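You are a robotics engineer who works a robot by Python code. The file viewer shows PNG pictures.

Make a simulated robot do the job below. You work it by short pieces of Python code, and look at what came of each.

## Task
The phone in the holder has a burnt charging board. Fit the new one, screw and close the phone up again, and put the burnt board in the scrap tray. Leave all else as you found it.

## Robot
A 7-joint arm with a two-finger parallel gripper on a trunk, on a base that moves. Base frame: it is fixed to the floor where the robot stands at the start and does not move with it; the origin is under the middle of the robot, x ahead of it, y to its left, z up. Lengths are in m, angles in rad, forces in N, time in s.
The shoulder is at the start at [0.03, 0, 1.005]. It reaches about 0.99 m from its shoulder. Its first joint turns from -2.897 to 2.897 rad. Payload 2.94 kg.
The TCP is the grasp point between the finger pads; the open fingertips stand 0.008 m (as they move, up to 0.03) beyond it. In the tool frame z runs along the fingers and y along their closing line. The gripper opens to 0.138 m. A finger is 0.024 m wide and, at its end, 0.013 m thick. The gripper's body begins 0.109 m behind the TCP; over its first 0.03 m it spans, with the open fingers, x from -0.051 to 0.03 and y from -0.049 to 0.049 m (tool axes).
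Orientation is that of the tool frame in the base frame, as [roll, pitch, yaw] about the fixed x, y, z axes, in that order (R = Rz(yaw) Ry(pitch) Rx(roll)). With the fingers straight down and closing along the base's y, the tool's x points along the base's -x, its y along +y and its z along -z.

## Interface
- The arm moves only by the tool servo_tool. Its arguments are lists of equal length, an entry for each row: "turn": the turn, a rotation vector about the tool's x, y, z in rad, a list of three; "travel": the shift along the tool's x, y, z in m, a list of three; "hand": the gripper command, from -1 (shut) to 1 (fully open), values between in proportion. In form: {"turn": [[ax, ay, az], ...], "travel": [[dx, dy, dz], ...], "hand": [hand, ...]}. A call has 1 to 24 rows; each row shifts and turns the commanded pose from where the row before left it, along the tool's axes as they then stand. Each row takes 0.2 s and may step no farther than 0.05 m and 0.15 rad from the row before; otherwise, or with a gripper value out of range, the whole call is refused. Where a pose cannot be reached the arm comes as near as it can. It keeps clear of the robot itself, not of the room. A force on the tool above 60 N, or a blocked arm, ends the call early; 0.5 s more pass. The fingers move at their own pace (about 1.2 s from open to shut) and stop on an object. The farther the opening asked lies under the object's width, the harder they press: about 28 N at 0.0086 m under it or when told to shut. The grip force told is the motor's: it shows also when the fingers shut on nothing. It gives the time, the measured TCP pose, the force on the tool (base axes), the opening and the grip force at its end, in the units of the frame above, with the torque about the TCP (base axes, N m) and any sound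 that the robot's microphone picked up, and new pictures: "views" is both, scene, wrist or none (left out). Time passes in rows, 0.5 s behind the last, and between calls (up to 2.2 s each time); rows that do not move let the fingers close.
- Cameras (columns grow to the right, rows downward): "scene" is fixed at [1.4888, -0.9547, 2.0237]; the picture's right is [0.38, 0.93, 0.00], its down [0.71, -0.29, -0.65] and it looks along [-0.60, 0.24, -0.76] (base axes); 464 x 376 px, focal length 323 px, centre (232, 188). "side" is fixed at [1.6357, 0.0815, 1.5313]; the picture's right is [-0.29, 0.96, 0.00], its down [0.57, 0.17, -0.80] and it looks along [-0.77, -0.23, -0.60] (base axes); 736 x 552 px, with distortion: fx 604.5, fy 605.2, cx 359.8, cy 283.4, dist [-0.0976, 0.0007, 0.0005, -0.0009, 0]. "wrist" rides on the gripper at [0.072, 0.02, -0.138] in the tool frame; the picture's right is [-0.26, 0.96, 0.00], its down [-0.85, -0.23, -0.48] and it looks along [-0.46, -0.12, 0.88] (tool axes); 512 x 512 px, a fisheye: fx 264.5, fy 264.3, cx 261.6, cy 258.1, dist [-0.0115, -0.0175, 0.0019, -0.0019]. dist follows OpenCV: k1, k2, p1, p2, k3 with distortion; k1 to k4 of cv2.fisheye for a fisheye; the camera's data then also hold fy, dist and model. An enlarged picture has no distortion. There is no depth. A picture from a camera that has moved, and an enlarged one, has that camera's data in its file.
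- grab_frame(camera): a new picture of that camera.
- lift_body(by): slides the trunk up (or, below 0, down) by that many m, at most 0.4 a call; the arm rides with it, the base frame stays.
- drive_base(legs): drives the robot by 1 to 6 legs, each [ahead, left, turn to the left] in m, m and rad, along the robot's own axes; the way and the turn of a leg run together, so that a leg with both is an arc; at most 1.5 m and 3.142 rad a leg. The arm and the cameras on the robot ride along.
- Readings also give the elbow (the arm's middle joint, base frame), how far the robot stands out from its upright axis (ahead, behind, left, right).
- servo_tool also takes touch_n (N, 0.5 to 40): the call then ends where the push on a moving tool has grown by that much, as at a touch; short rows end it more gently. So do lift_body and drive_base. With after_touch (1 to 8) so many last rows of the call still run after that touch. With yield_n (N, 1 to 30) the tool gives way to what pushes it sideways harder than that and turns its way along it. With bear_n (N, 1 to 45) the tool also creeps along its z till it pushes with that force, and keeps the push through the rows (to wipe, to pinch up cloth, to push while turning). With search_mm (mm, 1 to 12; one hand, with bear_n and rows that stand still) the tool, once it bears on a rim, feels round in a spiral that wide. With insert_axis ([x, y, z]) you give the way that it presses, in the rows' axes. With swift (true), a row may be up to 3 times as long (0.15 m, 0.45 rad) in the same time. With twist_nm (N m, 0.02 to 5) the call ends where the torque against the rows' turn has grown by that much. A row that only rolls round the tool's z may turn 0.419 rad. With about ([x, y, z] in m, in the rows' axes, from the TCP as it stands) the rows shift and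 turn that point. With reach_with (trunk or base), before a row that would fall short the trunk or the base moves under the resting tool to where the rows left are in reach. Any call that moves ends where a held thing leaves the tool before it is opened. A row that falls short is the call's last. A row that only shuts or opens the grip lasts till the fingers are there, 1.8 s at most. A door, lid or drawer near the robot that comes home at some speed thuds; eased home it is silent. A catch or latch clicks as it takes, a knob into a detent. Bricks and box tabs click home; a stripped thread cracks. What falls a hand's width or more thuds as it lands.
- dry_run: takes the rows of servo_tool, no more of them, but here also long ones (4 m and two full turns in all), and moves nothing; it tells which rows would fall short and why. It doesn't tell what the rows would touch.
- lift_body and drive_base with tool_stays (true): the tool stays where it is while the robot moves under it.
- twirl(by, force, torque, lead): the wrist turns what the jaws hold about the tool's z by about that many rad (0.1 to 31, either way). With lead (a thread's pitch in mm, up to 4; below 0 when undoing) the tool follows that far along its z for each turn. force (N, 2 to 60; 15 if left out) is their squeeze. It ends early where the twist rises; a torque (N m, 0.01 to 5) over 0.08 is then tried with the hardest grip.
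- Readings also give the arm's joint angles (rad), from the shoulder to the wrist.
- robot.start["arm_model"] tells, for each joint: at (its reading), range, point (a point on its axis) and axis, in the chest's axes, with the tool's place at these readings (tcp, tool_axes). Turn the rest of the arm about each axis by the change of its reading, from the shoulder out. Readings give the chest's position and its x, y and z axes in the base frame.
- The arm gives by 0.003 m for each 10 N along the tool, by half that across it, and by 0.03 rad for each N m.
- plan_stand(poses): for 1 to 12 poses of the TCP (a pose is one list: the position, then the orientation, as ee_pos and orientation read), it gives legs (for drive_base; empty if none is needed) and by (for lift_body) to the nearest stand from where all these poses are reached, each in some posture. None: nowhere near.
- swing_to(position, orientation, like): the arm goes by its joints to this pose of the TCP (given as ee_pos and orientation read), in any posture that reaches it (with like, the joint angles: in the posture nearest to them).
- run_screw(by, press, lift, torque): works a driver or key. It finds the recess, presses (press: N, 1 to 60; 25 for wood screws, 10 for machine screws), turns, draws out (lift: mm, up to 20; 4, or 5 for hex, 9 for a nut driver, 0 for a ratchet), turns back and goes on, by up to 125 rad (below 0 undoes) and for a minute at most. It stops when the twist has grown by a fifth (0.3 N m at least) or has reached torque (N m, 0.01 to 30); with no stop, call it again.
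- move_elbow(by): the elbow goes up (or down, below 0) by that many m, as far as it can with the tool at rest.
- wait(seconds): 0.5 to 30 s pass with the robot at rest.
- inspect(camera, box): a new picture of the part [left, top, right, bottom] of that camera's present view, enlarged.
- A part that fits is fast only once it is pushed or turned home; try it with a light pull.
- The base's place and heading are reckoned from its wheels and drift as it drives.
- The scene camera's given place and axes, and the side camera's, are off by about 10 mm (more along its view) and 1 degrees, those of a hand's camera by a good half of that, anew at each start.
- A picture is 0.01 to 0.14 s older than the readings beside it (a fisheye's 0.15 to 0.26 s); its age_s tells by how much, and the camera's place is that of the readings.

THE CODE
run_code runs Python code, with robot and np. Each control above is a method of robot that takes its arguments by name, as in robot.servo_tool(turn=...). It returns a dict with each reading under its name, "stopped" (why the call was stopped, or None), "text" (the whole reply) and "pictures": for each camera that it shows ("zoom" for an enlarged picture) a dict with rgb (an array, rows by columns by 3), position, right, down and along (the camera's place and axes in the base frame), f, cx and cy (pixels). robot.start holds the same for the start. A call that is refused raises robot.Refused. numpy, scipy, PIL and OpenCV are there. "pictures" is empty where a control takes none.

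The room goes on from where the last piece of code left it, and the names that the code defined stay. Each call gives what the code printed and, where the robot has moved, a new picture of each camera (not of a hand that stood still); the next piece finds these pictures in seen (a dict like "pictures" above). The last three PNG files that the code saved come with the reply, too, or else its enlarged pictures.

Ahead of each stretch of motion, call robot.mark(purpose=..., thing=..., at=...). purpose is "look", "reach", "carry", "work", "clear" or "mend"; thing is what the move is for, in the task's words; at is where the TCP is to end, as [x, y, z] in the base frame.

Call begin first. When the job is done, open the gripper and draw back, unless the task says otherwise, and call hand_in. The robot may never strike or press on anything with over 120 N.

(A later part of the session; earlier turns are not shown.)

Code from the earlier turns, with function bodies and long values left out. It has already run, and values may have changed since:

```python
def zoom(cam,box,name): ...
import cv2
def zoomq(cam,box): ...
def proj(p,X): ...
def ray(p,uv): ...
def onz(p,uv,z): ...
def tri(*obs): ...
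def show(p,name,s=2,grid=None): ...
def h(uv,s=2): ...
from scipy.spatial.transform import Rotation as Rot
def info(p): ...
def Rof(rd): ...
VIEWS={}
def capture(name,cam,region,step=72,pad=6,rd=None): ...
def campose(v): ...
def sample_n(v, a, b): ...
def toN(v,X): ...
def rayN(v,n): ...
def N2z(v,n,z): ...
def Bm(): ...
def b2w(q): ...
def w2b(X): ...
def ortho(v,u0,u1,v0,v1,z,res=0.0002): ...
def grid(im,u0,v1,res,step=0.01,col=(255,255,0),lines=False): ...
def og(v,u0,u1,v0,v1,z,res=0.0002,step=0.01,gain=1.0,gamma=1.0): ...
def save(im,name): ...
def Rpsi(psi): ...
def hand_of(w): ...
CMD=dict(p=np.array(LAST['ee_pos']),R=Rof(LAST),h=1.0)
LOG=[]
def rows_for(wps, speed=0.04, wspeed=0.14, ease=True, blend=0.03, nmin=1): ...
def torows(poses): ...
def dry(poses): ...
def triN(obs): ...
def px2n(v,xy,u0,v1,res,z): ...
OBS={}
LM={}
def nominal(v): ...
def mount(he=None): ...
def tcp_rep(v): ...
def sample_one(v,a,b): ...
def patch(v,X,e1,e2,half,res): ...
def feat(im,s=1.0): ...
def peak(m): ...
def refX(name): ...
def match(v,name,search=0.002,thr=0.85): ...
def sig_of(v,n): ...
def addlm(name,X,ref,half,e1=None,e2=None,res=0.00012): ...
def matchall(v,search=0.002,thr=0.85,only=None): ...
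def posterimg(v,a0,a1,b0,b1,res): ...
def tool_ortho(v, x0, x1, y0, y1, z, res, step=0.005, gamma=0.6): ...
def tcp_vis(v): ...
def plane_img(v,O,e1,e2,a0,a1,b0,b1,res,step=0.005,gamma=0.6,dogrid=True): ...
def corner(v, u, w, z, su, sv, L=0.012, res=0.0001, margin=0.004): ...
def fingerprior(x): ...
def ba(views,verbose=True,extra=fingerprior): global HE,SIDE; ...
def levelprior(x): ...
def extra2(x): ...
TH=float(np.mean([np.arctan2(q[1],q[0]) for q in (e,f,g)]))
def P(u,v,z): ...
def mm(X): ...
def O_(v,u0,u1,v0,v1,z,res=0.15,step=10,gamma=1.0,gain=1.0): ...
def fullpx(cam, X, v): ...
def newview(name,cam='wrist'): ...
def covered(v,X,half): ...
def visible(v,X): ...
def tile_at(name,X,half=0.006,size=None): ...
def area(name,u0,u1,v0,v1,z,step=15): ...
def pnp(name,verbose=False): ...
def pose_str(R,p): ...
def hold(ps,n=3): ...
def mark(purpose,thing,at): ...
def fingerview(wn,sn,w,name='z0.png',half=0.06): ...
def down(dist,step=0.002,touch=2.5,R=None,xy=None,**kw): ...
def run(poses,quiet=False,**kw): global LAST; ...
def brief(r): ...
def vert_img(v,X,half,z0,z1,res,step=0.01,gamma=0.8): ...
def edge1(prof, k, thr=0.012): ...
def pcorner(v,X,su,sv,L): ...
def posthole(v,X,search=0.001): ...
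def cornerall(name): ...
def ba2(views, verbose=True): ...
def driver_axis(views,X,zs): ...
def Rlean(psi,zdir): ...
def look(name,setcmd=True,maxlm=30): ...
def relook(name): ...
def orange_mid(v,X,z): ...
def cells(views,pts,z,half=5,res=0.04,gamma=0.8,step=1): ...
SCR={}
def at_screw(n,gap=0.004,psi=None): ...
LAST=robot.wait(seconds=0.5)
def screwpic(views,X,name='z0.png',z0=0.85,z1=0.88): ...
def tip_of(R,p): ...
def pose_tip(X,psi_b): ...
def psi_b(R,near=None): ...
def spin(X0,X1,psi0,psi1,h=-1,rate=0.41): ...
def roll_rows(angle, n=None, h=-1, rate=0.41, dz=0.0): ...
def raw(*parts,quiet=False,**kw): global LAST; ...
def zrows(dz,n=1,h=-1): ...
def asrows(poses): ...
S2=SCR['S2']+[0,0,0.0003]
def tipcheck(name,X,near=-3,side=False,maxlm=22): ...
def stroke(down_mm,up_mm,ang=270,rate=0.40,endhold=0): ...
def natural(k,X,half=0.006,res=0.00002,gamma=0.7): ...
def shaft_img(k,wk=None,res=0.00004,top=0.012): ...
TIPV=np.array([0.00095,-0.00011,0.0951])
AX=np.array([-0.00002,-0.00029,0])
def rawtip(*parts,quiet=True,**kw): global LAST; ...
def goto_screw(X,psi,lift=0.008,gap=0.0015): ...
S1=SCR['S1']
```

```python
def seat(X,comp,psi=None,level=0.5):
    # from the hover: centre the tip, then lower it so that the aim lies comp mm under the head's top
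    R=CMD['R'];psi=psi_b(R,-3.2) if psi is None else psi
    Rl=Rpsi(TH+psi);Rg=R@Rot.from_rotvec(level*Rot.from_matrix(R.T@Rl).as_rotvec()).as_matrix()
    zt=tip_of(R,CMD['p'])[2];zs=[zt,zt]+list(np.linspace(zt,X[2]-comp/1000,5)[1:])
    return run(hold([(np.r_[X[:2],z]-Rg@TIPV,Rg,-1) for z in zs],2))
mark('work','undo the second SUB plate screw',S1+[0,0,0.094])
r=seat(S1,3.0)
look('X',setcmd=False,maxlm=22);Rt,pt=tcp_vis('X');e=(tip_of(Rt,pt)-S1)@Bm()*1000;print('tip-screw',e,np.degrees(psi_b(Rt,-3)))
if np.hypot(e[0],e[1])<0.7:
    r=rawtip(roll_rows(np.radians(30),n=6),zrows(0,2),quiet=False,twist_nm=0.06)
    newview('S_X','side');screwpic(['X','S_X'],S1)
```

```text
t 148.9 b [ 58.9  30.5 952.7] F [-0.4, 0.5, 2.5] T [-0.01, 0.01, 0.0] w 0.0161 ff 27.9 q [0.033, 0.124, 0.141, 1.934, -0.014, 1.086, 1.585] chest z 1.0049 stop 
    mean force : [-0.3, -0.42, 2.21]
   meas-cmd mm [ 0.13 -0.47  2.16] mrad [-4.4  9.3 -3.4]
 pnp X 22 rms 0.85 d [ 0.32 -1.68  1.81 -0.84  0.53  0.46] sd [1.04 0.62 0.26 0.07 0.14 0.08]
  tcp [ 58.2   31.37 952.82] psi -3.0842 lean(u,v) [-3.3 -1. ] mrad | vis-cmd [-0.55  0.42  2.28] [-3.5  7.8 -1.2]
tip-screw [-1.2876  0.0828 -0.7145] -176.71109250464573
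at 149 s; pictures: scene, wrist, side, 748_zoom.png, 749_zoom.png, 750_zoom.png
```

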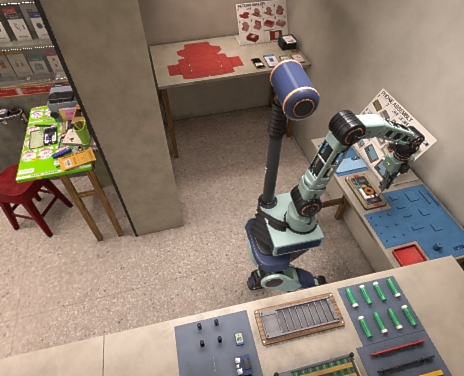

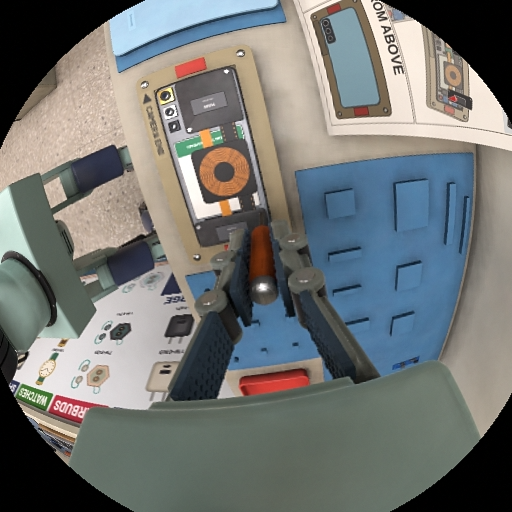

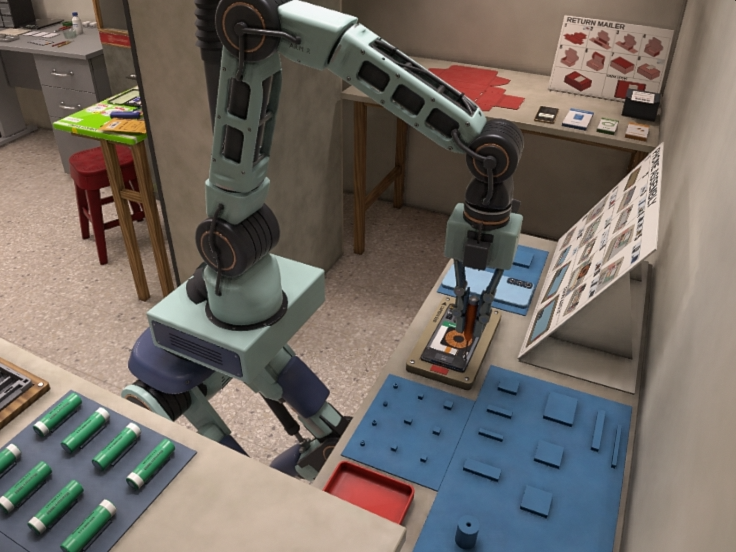

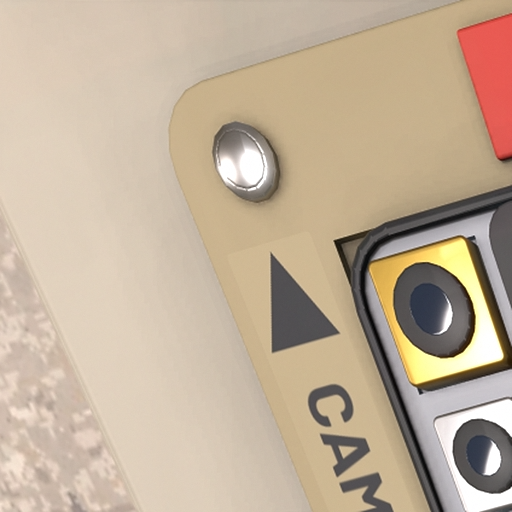

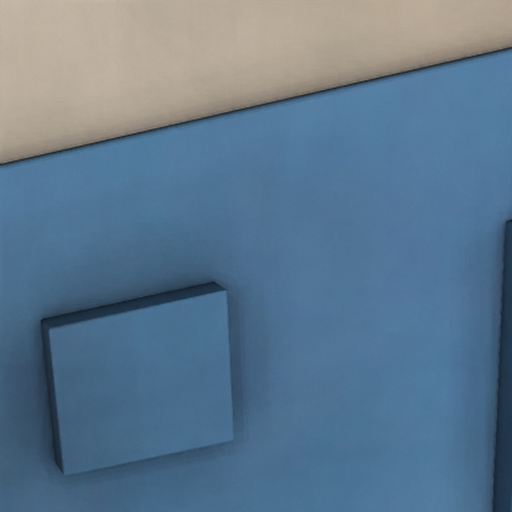

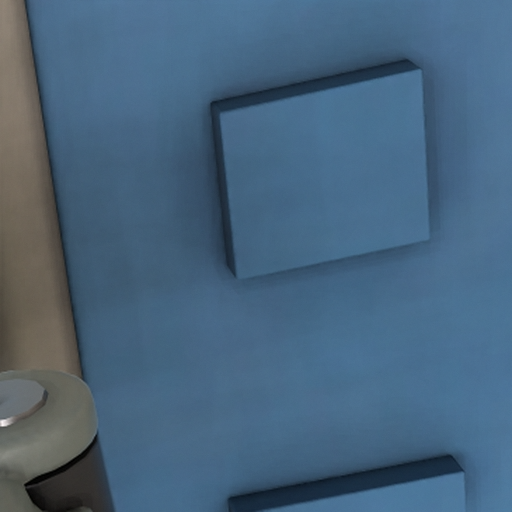

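```python
LAST=r=robot.wait(seconds=2.0);brief(r)
look('Y',setcmd=False,maxlm=22);Rt,pt=tcp_vis('Y');e=(tip_of(Rt,pt)-S1)@Bm()*1000;print('tip-screw',e,np.degrees(psi_b(Rt,-3)))
newview('S_Y','side');screwpic(['Y','S_Y'],S1)
AM=robot.start['arm_model']
def fk(q):
    R=np.eye(3);t=np.zeros(3)
    for qi,q0,pnt,a in zip(q,AM['at'],AM['point'],AM['axis']):
        a=np.array(a)/np.linalg.norm(a);Ri=Rot.from_rotvec(a*(qi-q0)).as_matrix();pnt=np.array(pnt)
        t=t+R@(pnt-Ri@pnt);R=R@Ri
    return R@np.array(AM['tool_axes']).T,t+R@np.array(AM['tcp'])
def fkw(rd):
    R,p=fk(rd['joint angles']);C=np.array(rd['chest axes']).T;return C@R,np.array(rd['chest position'])+C@p
for k in 'DEFGHIJKLMNOPQRTUVWXY':
    v=VIEWS[k];Rv,pv=tcp_vis(k);Rf,pf=fkw(v['rd']);Rr,pr=Rof(v['rd']),np.array(v['rd']['ee_pos'])
    print(k,'vis-fk',np.round((pv-pf)@Bm()*1000,1),np.round(Rot.from_matrix(Rv@Rf.T).as_rotvec()@Bm()*1000,1),' vis-read',np.round((pv-pr)@Bm()*1000,1),np.round(Rot.from_matrix(Rv@Rr.T).as_rotvec()@Bm()*1000,1))
```

```text
t 150.9 b [ 58.9  30.5 952.7] F [0.3, 0.3, 3.6] T [0.0, 0.05, 0.02] w 0.0161 ff 28.1 q [0.033, 0.124, 0.141, 1.936, -0.016, 1.086, 1.587] chest z 1.0049 stop 
    mean force : [-0.13, -0.05, 2.41]
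 pnp Y 21 rms 0.84 d [-0.19 -1.67  1.9  -0.92  0.54  0.49] sd [1.05 0.62 0.26 0.07 0.14 0.08]
  tcp [ 58.11  31.34 952.81] psi -3.0840 lean(u,v) [-2.2 -0.2] mrad | vis-cmd [-0.64  0.39  2.28] [-2.8  6.6 -1. ]
tip-screw [-1.2696  0.1256 -0.7183] -176.70266200212848
D vis-fk [-1.3 -0.5  0.6] [-0.7 -0.3  3. ]  vis-read [-0.   0.5  0.1] [ 0.2 -0.8  2.9]
E vis-fk [-1.7  0.   0.7] [0.3 0.2 2.4]  vis-read [-1.9  0.2  0.1] [ 0.7 -0.6  4.9]
F vis-fk [-2.  -0.2  0.5] [0.3 0.  3. ]  vis-read [0.2 0.7 0.8] [-0.7  0.1  1.9]
G vis-fk [-1.8 -0.   0.4] [-0.3 -0.1  3.4]  vis-read [-0.5  0.3  1. ] [-1.4 -0.   1.9]
H vis-fk [-0.6 -1.4  0.8] [ 0.8 -1.4  1.8]  vis-read [ 1.3 -0.4 -0.3] [-0.3 -1.7  3.4]
I vis-fk [-0.8 -1.2  0. ] [ 0.3 -1.4  4.5]  vis-read [-0.3  0.7  0.1] [0.2 0.5 3.7]
J vis-fk [-2.7  0.4  1. ] [ 2.5 -3.8  1.6]  vis-read [-2.1  0.9  0.9] [ 1.2 -0.9  1.8]
K vis-fk [-3.   0.5  0.3] [-0.2 -1.6  2.4]  vis-read [-1.5 -0.1  0.1] [-0.  -1.2  1.8]
L vis-fk [-3.9  0.9  0.7] [0.4 0.6 3.3]  vis-read [-2.7  1.5  0.2] [ 0.4 -0.2  3.1]
M vis-fk [-2.3  0.9  0.6] [-0.5 -1.   3.6]  vis-read [-0.6  1.6 -1.3] [-2.8 -1.3  3.6]
N vis-fk [-1.6 -0.5 -0.2] [-1.9  0.   2.3]  vis-read [0.2 0.1 0.2] [-1.9  1.   2.9]
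O vis-fk [-0.9  0.1  0.1] [-1.2 -1.1  1. ]  vis-read [-0.   1.3  0.7] [-0.4 -1.5  1.2]
P vis-fk [-1.6 -0.1  0.3] [-0.8 -0.2  2.9]  vis-read [-0.9  0.3  0.7] [-0.9 -1.1  2. ]
Q vis-fk [-1.2 -0.4 -0.1] [-2.3 -1.   2.7]  vis-read [-0.3  1.3 -0.4] [-0.3 -1.6  1.9]
R vis-fk [-0.6  0.7 -0. ] [ -1.7  -3.9 -23. ]  vis-read [-0.8  0.9 -0.5] [ -2.2  -5.5 -21.5]
T vis-fk [ 0.4  0.2 -0.4] [ 2.1 -1.4  0.4]  vis-read [-0.1  0.4 -0.4] [ 2.3 -1.2  4.6]
U vis-fk [-0.1  0.7 -0.5] [ 0.3 -0.8  5.4]  vis-read [0.1 0.6 0.7] [ 1.4 -0.7  6.6]
V vis-fk [-0.   0.5  0.2] [ 0.9 -1.8  5.8]  vis-read [ 0.9  0.  -1.2] [ 1.2 -1.9  4.7]
W vis-fk [-0.1  0.3 -0.5] [-0.3 -2.3  3.6]  vis-read [-0.4  0.7  1.2] [ 1.  -1.1  2.4]
X vis-fk [-0.4  0.2  0.1] [ 0.3 -1.6  3. ]  vis-read [-0.7  0.9  0.1] [ 0.9 -1.6  2.2]
Y vis-fk [-1.1  0.9  0.7] [ 2.9 -0.8  4.2]  vis-read [-0.8  0.9  0.1] [-0.7 -0.8  2.3]
at 151 s; pictures: scene, wrist, side, z0.png
```

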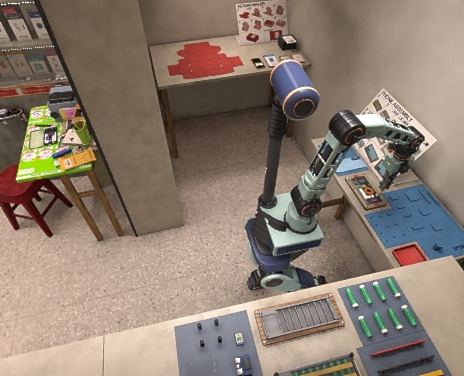

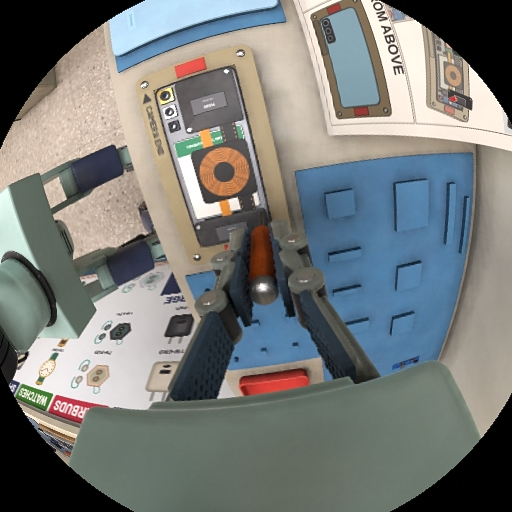

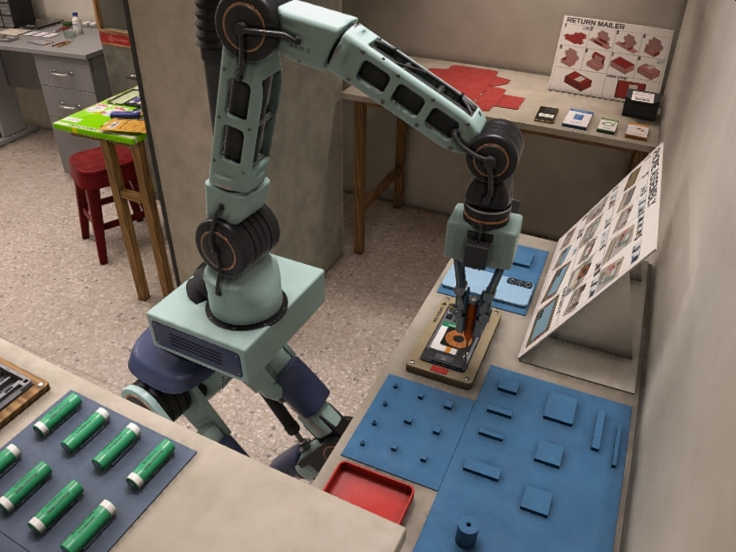

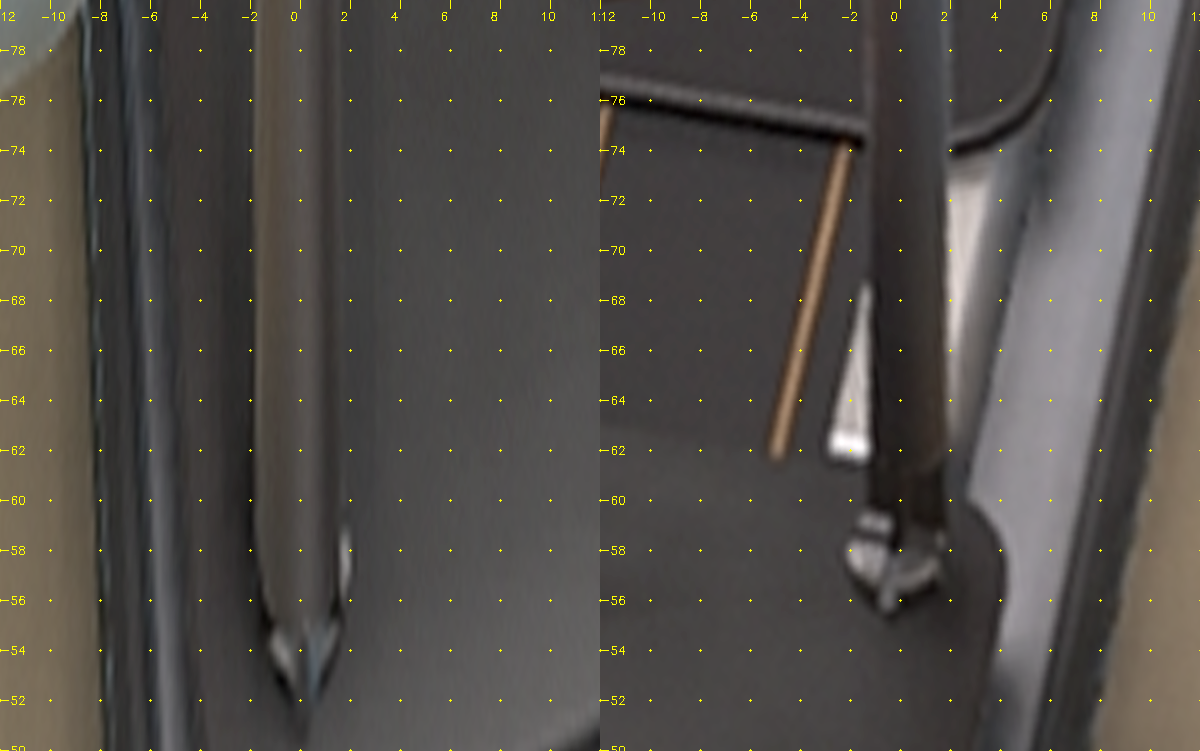

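```python
mark('mend','centre the driver in the second SUB plate screw',S1+[0,0,0.094])
p0,R0=CMD['p'].copy(),CMD['R'];sh=Bm()@np.array([0.00115,-0.0001,0]);up=np.array([0,0,0.0035])
r=run(hold([(p0+up*0.6,R0,-1),(p0+up,R0,-1),(p0+up+sh,R0,-1),(p0+up+sh,R0,-1),(p0+up*0.5+sh,R0,-1),(p0+sh,R0,-1)],2))
look('X',setcmd=False,maxlm=22);Rt,pt=tcp_vis('X');e=(tip_of(Rt,pt)-S1)@Bm()*1000;print('tip-screw',e,np.degrees(psi_b(Rt,-3)))
if np.hypot(e[0],e[1])<0.7:
    mark('work','undo the second SUB plate screw',S1+[0,0,0.094])
    r=rawtip(roll_rows(np.radians(30),n=6),zrows(0,2),quiet=False,twist_nm=0.06)
newview('S_X','side');screwpic(['S_X'],S1)
```

```text
t 152.6 b [ 60.5  31.5 952.5] F [-0.4, 0.6, 2.6] T [0.03, 0.02, 0.0] w 0.0161 ff 27.9 q [0.035, 0.126, 0.14, 1.932, -0.016, 1.086, 1.583] chest z 1.0049 stop 
    mean force : [0.11, -0.01, 3.15]
   meas-cmd mm [0.64 0.69 1.96] mrad [-2.1  7.5 -3.4]
 pnp X 21 rms 0.88 d [ 0.34 -1.48  2.16 -1.18  0.86 -0.1 ] sd [1.03 0.62 0.27 0.07 0.13 0.08]
  tcp [ 59.58  32.27 952.86] psi -3.0844 lean(u,v) [-1.9  0.1] mrad | vis-cmd [-0.33  1.42  2.32] [-2.5  6.3 -1.4]
tip-screw [ 0.2224  1.0863 -0.6717] -176.7230202961293
at 153 s; pictures: scene, wrist, side, z0.png
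```

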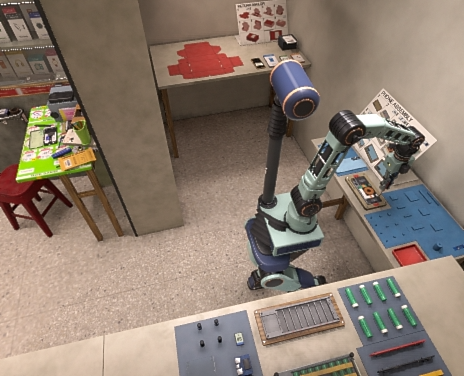

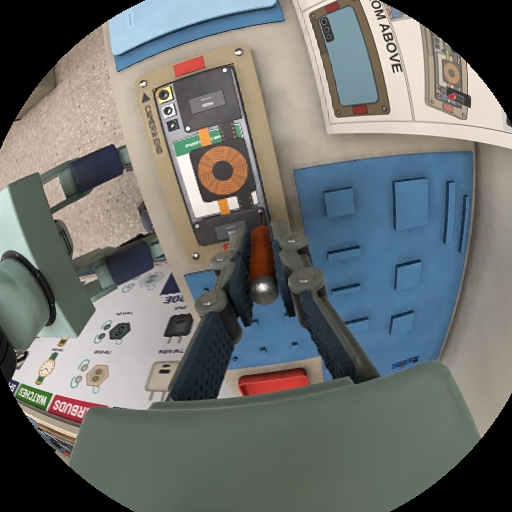

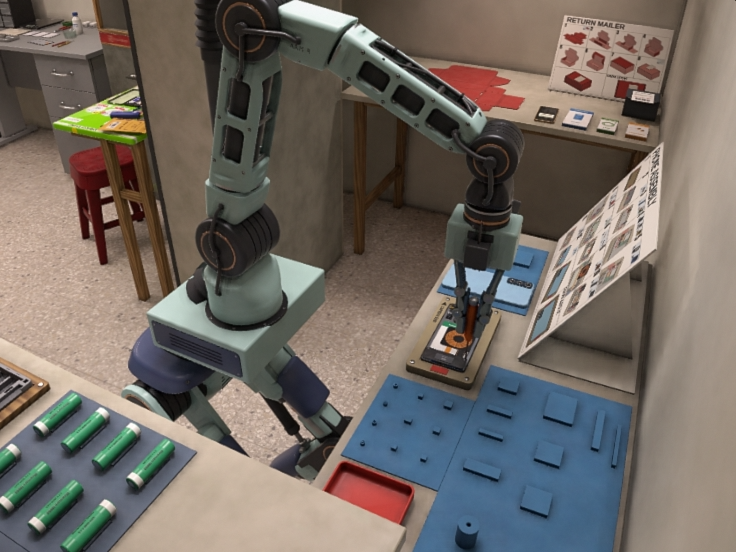

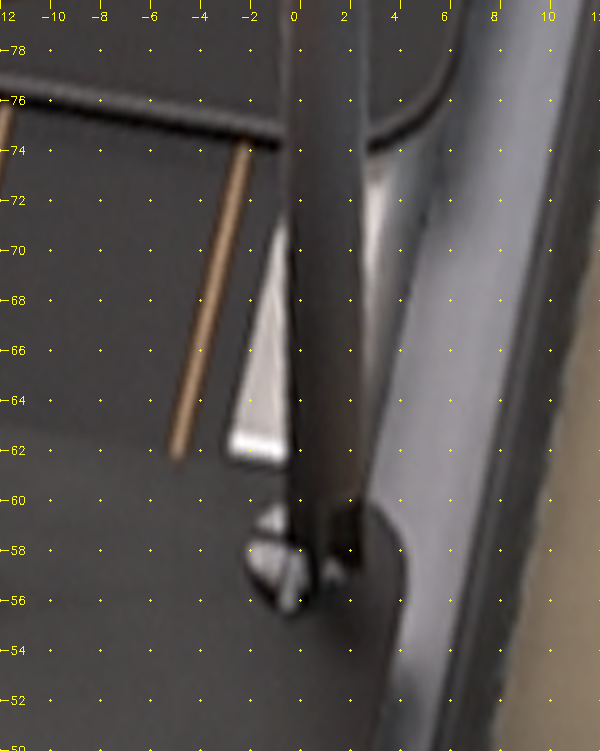

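```python
p0,R0=CMD['p'].copy(),CMD['R'];sh=Bm()@np.array([-0.0002,-0.0011,-0.0005])
r=run(hold([(p0+sh,R0,-1)],1),quiet=True)
mark('work','undo the second SUB plate screw',S1+[0,0,0.094])
r=rawtip(roll_rows(np.radians(30),n=6),zrows(0,2),quiet=False,twist_nm=0.06)
look('X',setcmd=False,maxlm=22);Rt,pt=tcp_vis('X');e=(tip_of(Rt,pt)-S1)@Bm()*1000;print('tip-screw',e,np.degrees(psi_b(Rt,-3)))
newview('S_X','side');screwpic(['X','S_X'],S1)
```

```text
t 155.0 b [ 59.5  30.1 951.5] F [0.5, 1.5, 2.3] T [0.07, -0.01, 0.03] w 0.0161 ff 28.1 q [0.063, 0.12, 0.173, 1.943, -0.021, 1.079, 1.065] chest z 1.0049 stop 
    mean force : [0.36, 0.71, 1.97]
 pnp X 25 rms 0.66 d [ 6.71 -4.56  2.55 -1.05  0.43  0.35] sd [1.   0.5  0.26 0.06 0.13 0.07]
  tcp [ 58.63  30.35 951.82] psi -2.5589 lean(u,v) [0.9 8.5] mrad | vis-cmd [-0.87  0.16  1.78] [5.9 3.5 0.5]
tip-screw [-0.2487 -0.4797 -1.7153] -146.61611335559888
at 155 s; pictures: scene, wrist, side, z0.png
```

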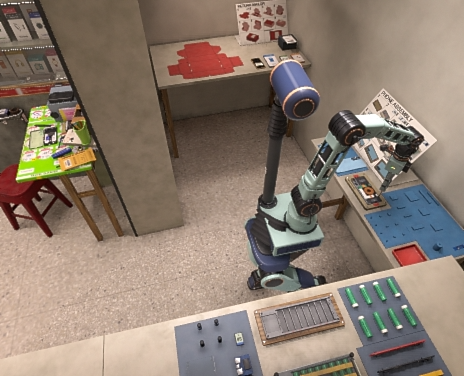

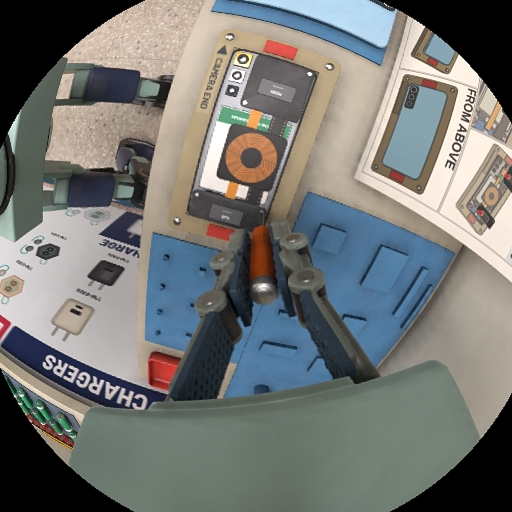

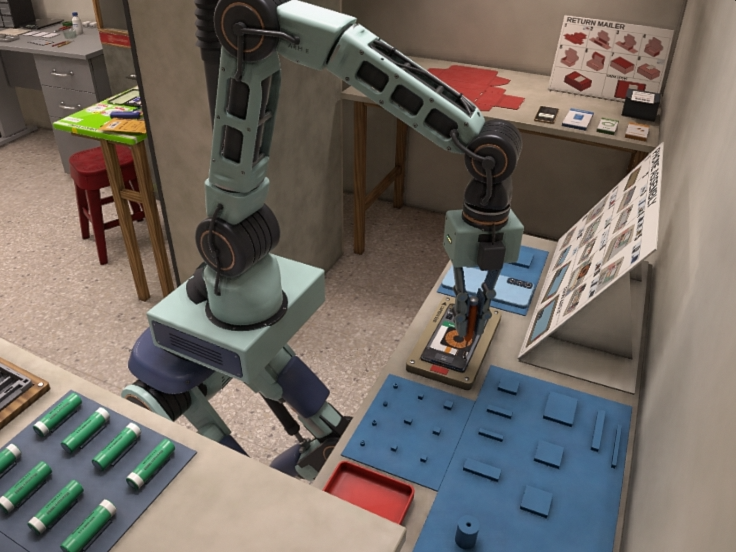

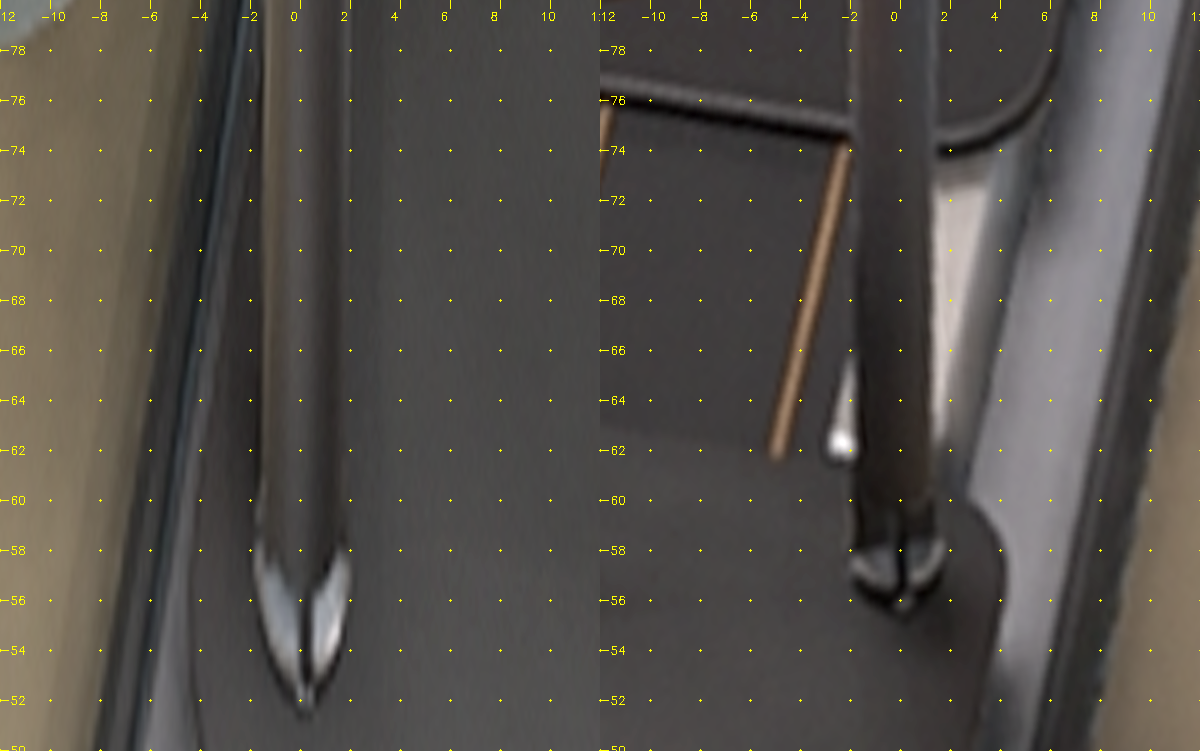

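```python
def tipstate(name,X,near,maxlm=16):
    for k in [k for k in OBS if k[0]==name]: del OBS[k]
    v=newview(name);R,p=campose(v)
    c=sorted([(np.linalg.norm(l['X']-p),n) for n,l in LM.items() if any(q in l for q in('ref','corner','pc','post')) and not l.get('off') and visible(v,l['X'])])
    for d,n in c[:maxlm]: tile_at(name,LM[n]['X'],LM[n].get('half',0.009)+0.003)
    relook(name)
    Rt,pt=tcp_vis(name);e=(tip_of(Rt,pt)-X)@Bm()*1000;c=(tip_of(CMD['R'],CMD['p'])-X)@Bm()*1000
    print('   tip',np.round(e,2),'cmd',np.round(c,2),'psi %.1f'%np.degrees(psi_b(Rt,near)),'lean',np.round(Rt[:,2]@Bm()*1000,1)[:2],'F',LAST.get('mean force',LAST['wrist_force']),'T',LAST['torque'])
    return e
def cmdtipz(X): return (tip_of(CMD['R'],CMD['p'])-X)[2]*1000
def back(X,zrel,ang=-270):
    # lift to zrel (mm over the seated head's top) and swing back
    return rawtip(zrows((cmdtipz(X)-zrel)/1000,2),roll_rows(np.radians(ang)),zrows(0,1))
def fore(X,zrel,ang=270,rate=0.40,dz=0.0,**kw):
    return rawtip(zrows((cmdtipz(X)-zrel)/1000,3),zrows(0,1),roll_rows(np.radians(ang),rate=rate,dz=dz/1000),zrows(0,3),**kw)
r=rawtip(roll_rows(np.radians(220),rate=0.36),zrows(0,3));tipstate('X',S1,1)
rise=0.24
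for i in range(3):
    back(S1,rise+2.0);fore(S1,rise-3.2);rise+=0.26;tipstate('X',S1,1)
newview('S_X','side');screwpic(['X','S_X'],S1)
```

```text
pnp X 20 rms 0.42 d [-1.85 -0.59  4.92 -0.75  0.24 -0.26] sd [1.   0.84 0.48 0.11 0.09 0.11]
   tip [-0.19 -0.64 -1.55] cmd [ 0.95 -1.2  -3.5 ] psi 73.6 lean [2.  0.2] F [1.32, 0.68, 2.86] T [0.01, -0.08, 0.03]
 pnp X 20 rms 0.52 d [-1.03 -0.58  1.88 -0.75  0.12 -0.04] sd [1.   0.85 0.49 0.12 0.09 0.11]
   tip [-0.6   0.17 -0.32] cmd [ 0.95 -1.2  -2.96] psi 73.6 lean [1.3 4. ] F [0.19, 0.57, 2.86] T [0.04, -0.02, -0.04]
 pnp X 20 rms 0.76 d [-3.44 -0.56  3.95 -0.34  0.8  -0.46] sd [1.06 0.88 0.53 0.12 0.1  0.12]
   tip [-0.45 -0.58 -0.05] cmd [ 0.95 -1.2  -2.7 ] psi 73.7 lean [3.9 0.8] F [0.08, -0.65, 4.66] T [-0.05, 0.0, -0.01]
 pnp X 20 rms 0.67 d [-2.78 -0.67  2.86 -0.08  0.71 -0.55] sd [1.03 0.86 0.51 0.12 0.1  0.11]
   tip [-0.09 -0.2   0.2 ] cmd [ 0.95 -1.2  -2.44] psi 73.6 lean [ 4.1 -3.7] F [-0.37, -0.5, 5.4] T [-0.1, 0.0, 0.01]
at 180 s; pictures: scene, wrist, side, z0.png
```

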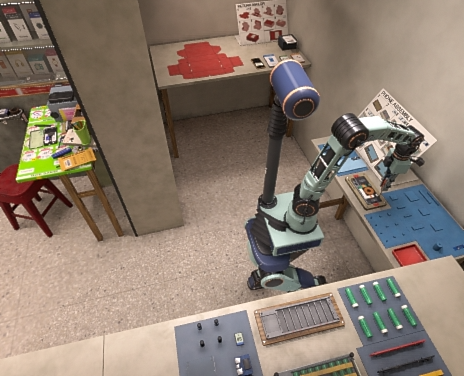

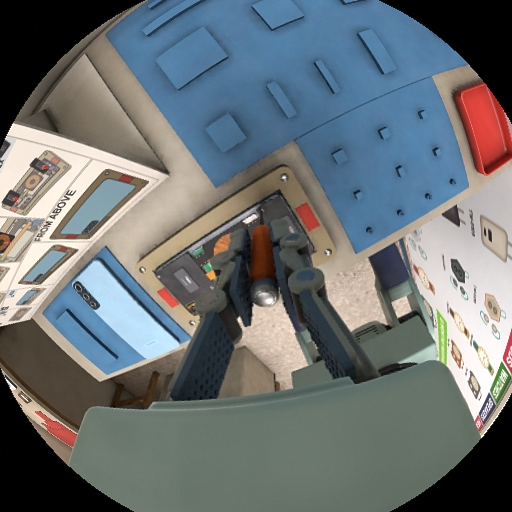

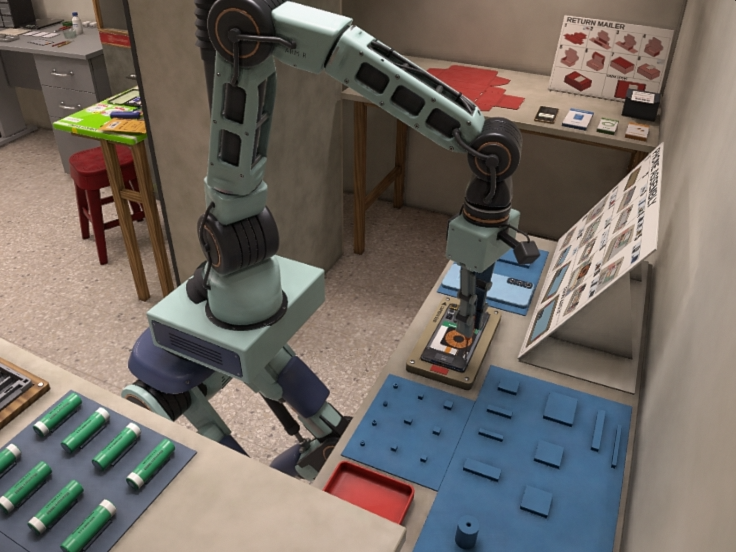

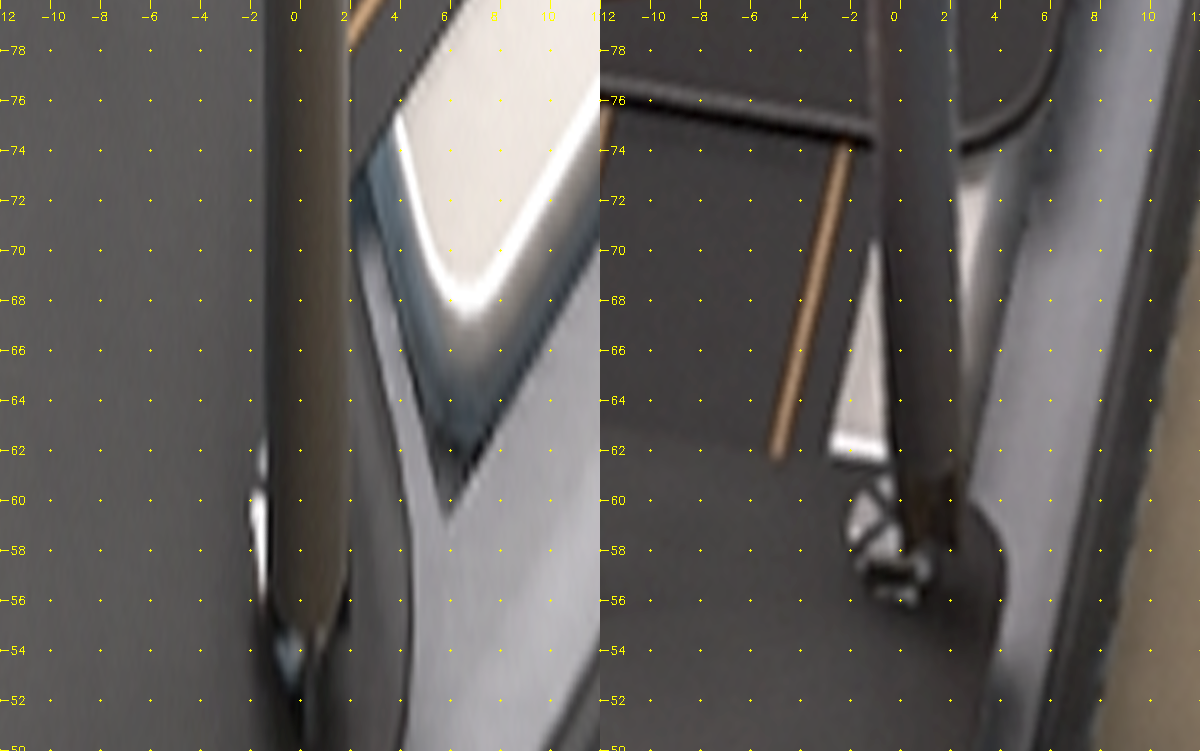

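```python
def shaft_line(k,Xt,zdir,rng=0.003,h0=0.005,h1=0.030):
    R,p=campose(k);d=Xt-p;e1=np.cross(d,-zdir);e1/=np.linalg.norm(e1);res=0.00005
    a=np.arange(-rng-0.003,rng+0.003,res);hh=np.arange(h0,h1,0.0003)
    n=toN(k,Xt+a[None,:,None]*e1-hh[:,None,None]*zdir);im=np.log(sample_one(k,n[...,0],n[...,1]).astype(np.float32)+12)
    g=np.minimum(np.linalg.norm(np.gradient(cv2.GaussianBlur(im,(0,0),1.5),axis=1),axis=2),0.03)
    half=0.00157;best=None;cs=np.arange(-rng,rng,0.000025)
    from scipy.ndimage import map_coordinates as mc
    rows=np.arange(len(hh))[None,:]+0*cs[:,None]
    for s in np.arange(-0.06,0.061,0.004):
        x=cs[:,None]+s*hh[None,:]
        l=mc(g,[rows,(x-half-a[0])/res],order=1).mean(1);r_=mc(g,[rows,(x+half-a[0])/res],order=1).mean(1)
        sc=l+r_+np.minimum(l,r_);j=sc.argmax()
        if best is None or sc[j]>best[0]: best=(sc[j],cs[j],s)
    return e1,best[1],best[2],best[0]
def shaft(wk,sk,live=True,verbose=True):
    Rt,pt=tcp_vis(wk);Xt=tip_of(Rt,pt)
    if live:
        for k in(wk,sk): tile_at(k,Xt-Rt[:,2]*0.016,0.016)
    m=[shaft_line(k,Xt,Rt[:,2]) for k in(wk,sk)]
    A_=np.array([(q[0]@Rt)[:2] for q in m]);d=np.linalg.solve(A_,[q[1] for q in m]);s=-np.linalg.solve(A_,[q[2] for q in m])
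    tv=TIPV+np.r_[d,0]
    if verbose: print('   shaft: tip in tool',np.round(tv*1000,2),'tilt',np.round(s,3),'det %.2f'%np.linalg.det(A_),'scores',np.round([q[3] for q in m],3),'offs',np.round([q[1]*1000 for q in m],2))
    return tv
for k in ['M','N','P','T','U','V','W','Y']: print(k,end='');shaft(k,'S_'+k,False)
tv=shaft('X','S_X')
def capimg(k):
    Rt,pt=tcp_vis(k);R,p=campose(k);d=pt-p;e1=np.cross(d,-Rt[:,2]);e1/=np.linalg.norm(e1)
    return plane_img(k,pt,e1,-Rt[:,2],-0.012,0.012,-0.11,0.04,0.00014,0.005,0.8)
Rt,pt=tcp_vis('X')
for z in(-0.025,0,0.03): tile_at('X',pt+Rt[:,2]*z,0.012)
save(np.hstack([capimg(k) for k in['L','M','V','X']]),'z0.png')
```

```text
M   shaft: tip in tool [ 0.21  0.57 95.1 ] tilt [-0.008  0.002] det -0.86 scores [0.089 0.09 ] offs [-0.85  0.9 ]
N   shaft: tip in tool [-0.8   0.05 95.1 ] tilt [-0.  0.] det 0.32 scores [0.089 0.089] offs [-0.6 -1.1]
P   shaft: tip in tool [-1.44  0.01 95.1 ] tilt [-0. -0.] det 0.45 scores [0.089 0.09 ] offs [-0.73 -0.38]
T   shaft: tip in tool [-0.59  0.05 95.1 ] tilt [-0.004  0.003] det 0.82 scores [0.087 0.09 ] offs [-0.55 -0.88]
U   shaft: tip in tool [-1.    0.07 95.1 ] tilt [-0.011  0.009] det 0.82 scores [0.087 0.09 ] offs [-0.68 -1.13]
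V   shaft: tip in tool [ 0.21 -0.3  95.1 ] tilt [-0.008 -0.014] det 0.82 scores [0.088 0.09 ] offs [-0.   -0.63]
W   shaft: tip in tool [ 0.19 -0.16 95.1 ] tilt [-0.009 -0.015] det 0.38 scores [0.09 0.09] offs [-0.15 -0.15]
Y   shaft: tip in tool [ 0.69  0.   95.1 ] tilt [ 0.021 -0.007] det 0.38 scores [0.09 0.09] offs [-0.18  0.07]
   shaft: tip in tool [ 2.53  0.33 95.1 ] tilt [0.026 0.007] det 0.74 scores [0.089 0.089] offs [-0.03  1.2 ]
at 180 s; pictures: z0.png
```

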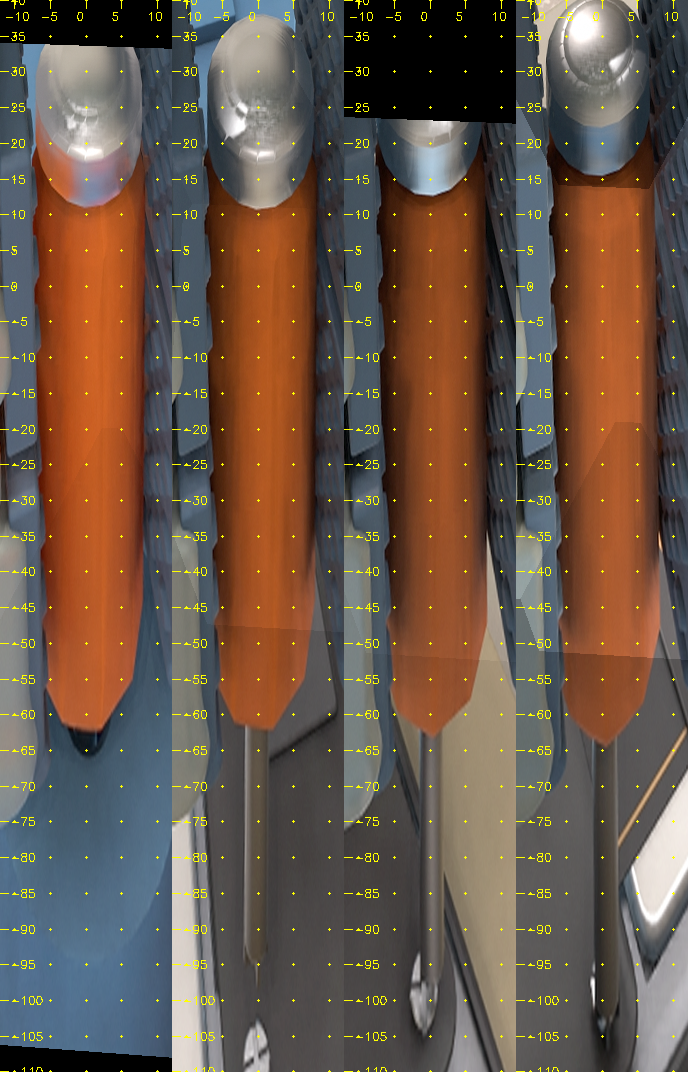

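```python
from scipy.ndimage import map_coordinates as mc
def shaft_line(k,Xt,zdir,rng=0.003,h0=0.006,h1=0.031):
    R,p=campose(k);d=Xt-p;e1=np.cross(d,-zdir);e1/=np.linalg.norm(e1);res=0.00005
    a=np.arange(-rng-0.004,rng+0.004,res);hh=np.arange(h0,h1,0.0003)
    n=toN(k,Xt+a[None,:,None]*e1-hh[:,None,None]*zdir);im=np.log(sample_one(k,n[...,0],n[...,1]).astype(np.float32)+12)
    g=np.linalg.norm(np.gradient(cv2.GaussianBlur(im,(0,0),1.0),axis=1),axis=2)
    g=g/(cv2.dilate(g,np.ones((1,17),np.uint8))+0.02)
    best=None;cs=np.arange(-rng,rng,0.000025);rows=np.arange(len(hh))[None,:]+0*cs[:,None]
    for half in(0.0015,0.00155,0.0016):
      for s in np.arange(-0.06,0.061,0.003):
        x=cs[:,None]+s*hh[None,:]
        l=mc(g,[rows,(x-half-a[0])/res],order=1).mean(1);r_=mc(g,[rows,(x+half-a[0])/res],order=1).mean(1)
        sc=l+r_+np.minimum(l,r_);j=sc.argmax()
        if best is None or sc[j]>best[0]: best=(sc[j],cs[j],s)
    return e1,best[1],best[2],best[0]
def capz(k):
    Rt,pt=tcp_vis(k);R,p=campose(k);d=pt-p;e1=np.cross(d,-Rt[:,2]);e1/=np.linalg.norm(e1)
    zs=np.arange(0.0,0.026,0.00005);a=np.linspace(-0.0015,0.0015,13)
    n=toN(k,pt+a[None,:,None]*e1-zs[:,None,None]*Rt[:,2]);im=sample_one(k,n[...,0],n[...,1]).astype(float).mean(1)
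    o=(im[:,0]-im[:,2])/(im[:,0]+im[:,2]+1);j=np.argmax(o<0.6*np.median(o[:40]));return zs[j]*1000
for k in ['M','N','P','T','U','V','W','Y','X']: print(k,'cap %.2f'%capz(k),end='');shaft(k,'S_'+k,False)
```

```text
M cap 10.80   shaft: tip in tool [ 0.07  0.46 95.1 ] tilt [-0.002  0.002] det -0.86 scores [2.282 2.591] offs [-0.78  1.  ]
N cap 10.85   shaft: tip in tool [-0.68 -0.02 95.1 ] tilt [-0.017 -0.008] det 0.32 scores [2.251 2.241] offs [-0.5  -0.98]
P cap 10.80   shaft: tip in tool [-0.84  0.06 95.1 ] tilt [-0.007  0.001] det 0.45 scores [1.994 2.316] offs [-0.63 -0.2 ]
T cap 11.00   shaft: tip in tool [-0.54 -0.09 95.1 ] tilt [-0.009 -0.008] det 0.82 scores [2.009 2.276] offs [-0.4  -0.95]
U cap 11.30   shaft: tip in tool [-0.81 -0.08 95.1 ] tilt [-0.016  0.002] det 0.82 scores [1.826 2.366] offs [-0.48 -1.13]
V cap 12.65   shaft: tip in tool [ 0.33 -0.04 95.1 ] tilt [ 0.003 -0.002] det 0.82 scores [1.814 2.398] offs [-0.23 -0.35]
W cap 12.65   shaft: tip in tool [ 0.5  -0.07 95.1 ] tilt [ 0.008 -0.007] det 0.38 scores [1.973 1.855] offs [-0.15 -0.03]
Y cap 12.70   shaft: tip in tool [ 0.11 -0.07 95.1 ] tilt [-0.007 -0.008] det 0.38 scores [2.057 2.034] offs [-0.25 -0.08]
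X cap 15.35   shaft: tip in tool [ 2.56  0.19 95.1 ] tilt [0.031 0.002] det 0.74 scores [1.891 2.043] offs [0.12 1.3 ]
at 180 s; pictures: none, as the robot has not moved
```

```python
AX=np.zeros(3)
def upd_tip(k):
    global TIPV
    Rt,pt=tcp_vis(k);tile_at(k,pt-Rt[:,2]*0.013,0.012)
    c=capz(k);TIPV=np.array([(-0.4+0.7*(c-10.8))/1000,0.00015,0.0951]);return c
def hover(name,X,near,side=True):
    tipstate(name,X,near,maxlm=20);c=upd_tip(name)
    Rt,pt=tcp_vis(name);e=(tip_of(Rt,pt)-X)@Bm()*1000
    print('   cap %.2f TIPV x %.2f  true tip'%(c,TIPV[0]*1000),np.round(e,2))
    if side:
        newview('S_'+name,'side');shaft(name,'S_'+name)
    return e
upd_tip('X');print(TIPV)
back(S1,3.2,-265);rawtip(zrows(0,2))
e=hover('X',S1,-3.4);screwpic(['X','S_X'],S1)
```

```text
[0.0028 0.0001 0.0951]
 pnp X 20 rms 0.96 d [ 0.9  -1.76  1.74 -0.69  0.59 -0.25] sd [1.04 0.66 0.27 0.08 0.13 0.08]
   tip [0.31 1.62 3.42] cmd [1.7  0.47 3.2 ] psi -191.4 lean [-1.3 -0.7] F [0.15, 0.19, -0.58] T [0.03, -0.01, 0.0]
   cap 15.40 TIPV x 2.82  true tip [0.28 1.63 3.42]
   shaft: tip in tool [ 2.42 -0.04 95.1 ] tilt [ 0.033 -0.004] det 0.60 scores [1.659 1.953] offs [ 0.07 -0.33]
at 184 s; pictures: scene, wrist, side, z0.png
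```

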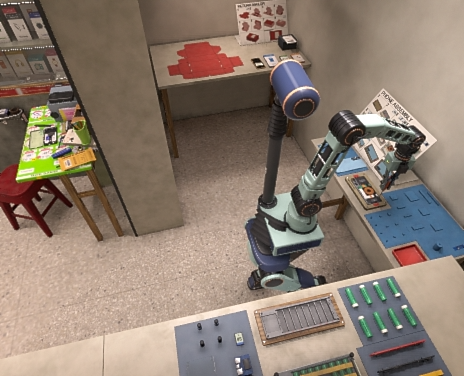

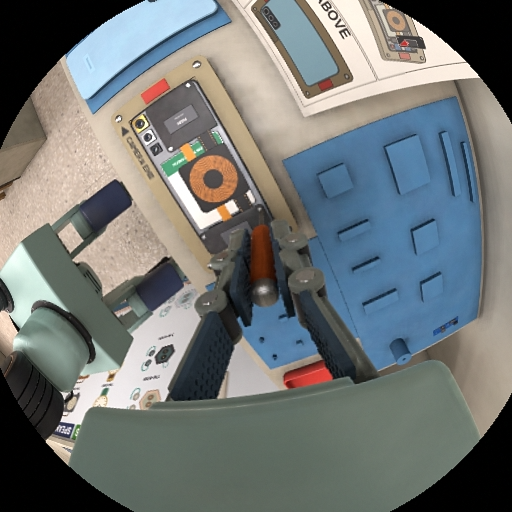

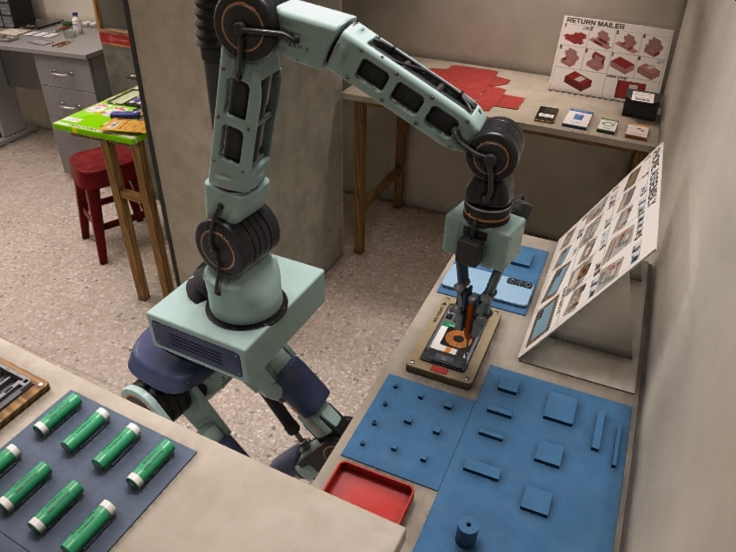

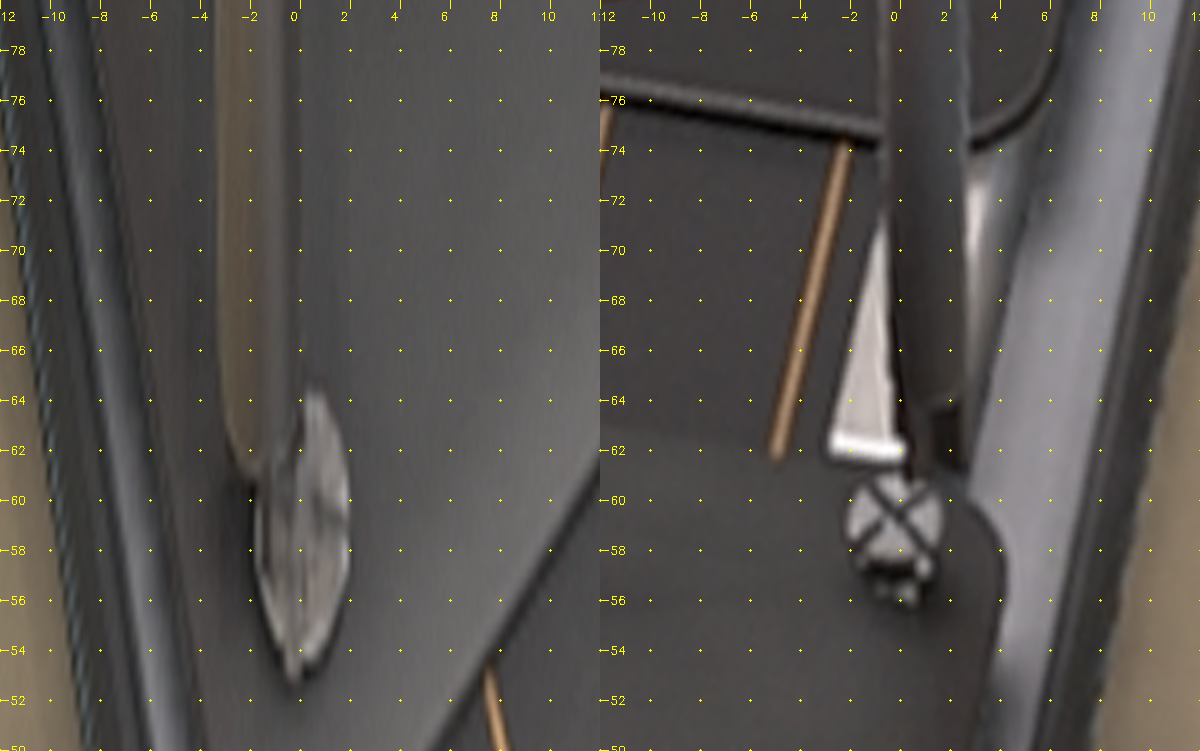

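```python
def shift_rows(du,dv,dz=0.0,n=1,h=-1):
    t=CMD['R'].T@(Bm()@np.array([du,dv,dz])/1000)/n
    return dict(turn=[[0,0,0]]*n,travel=[[float(x) for x in t]]*n,hand=[h]*n)
mark('work','undo the second SUB plate screw',S1+[0,0,0.095])
dz_=cmdtipz(S1)+1.7
r=rawtip(shift_rows(-0.45,-1.5),zrows(0,1),zrows(dz_/1000,3),zrows(0,3))
e=tipstate('X',S1,-3.4)
if np.hypot(e[0],e[1])<0.9:
    r=rawtip(roll_rows(np.radians(265),rate=0.36),zrows(0,3))
    tipstate('X',S1,1.2);print(upd_tip('X'),TIPV)
newview('S_X','side');screwpic(['X','S_X'],S1)
```

```text
pnp X 18 rms 1.05 d [ 0.09 -2.22  1.98 -0.28  1.01 -0.12] sd [1.34 0.73 0.3  0.08 0.16 0.08]
   tip [-0.06 -0.03  0.34] cmd [ 1.23 -1.01 -1.7 ] psi -191.4 lean [0.  3.3] F [0.42, 0.52, 3.14] T [0.04, -0.03, 0.0]
 pnp X 20 rms 0.46 d [-0.56 -1.38  2.04 -0.69 -0.25 -0.58] sd [1.01 0.85 0.49 0.12 0.1  0.11]
   tip [-0.18 -0.95  0.24] cmd [ 1.23 -1.01 -1.7 ] psi 73.5 lean [ 2.7 -0.1] F [0.66, -0.41, 2.57] T [-0.04, -0.04, -0.02]
15.450000000000001 [0.0029 0.0001 0.0951]
at 189 s; pictures: scene, wrist, side, z0.png
```

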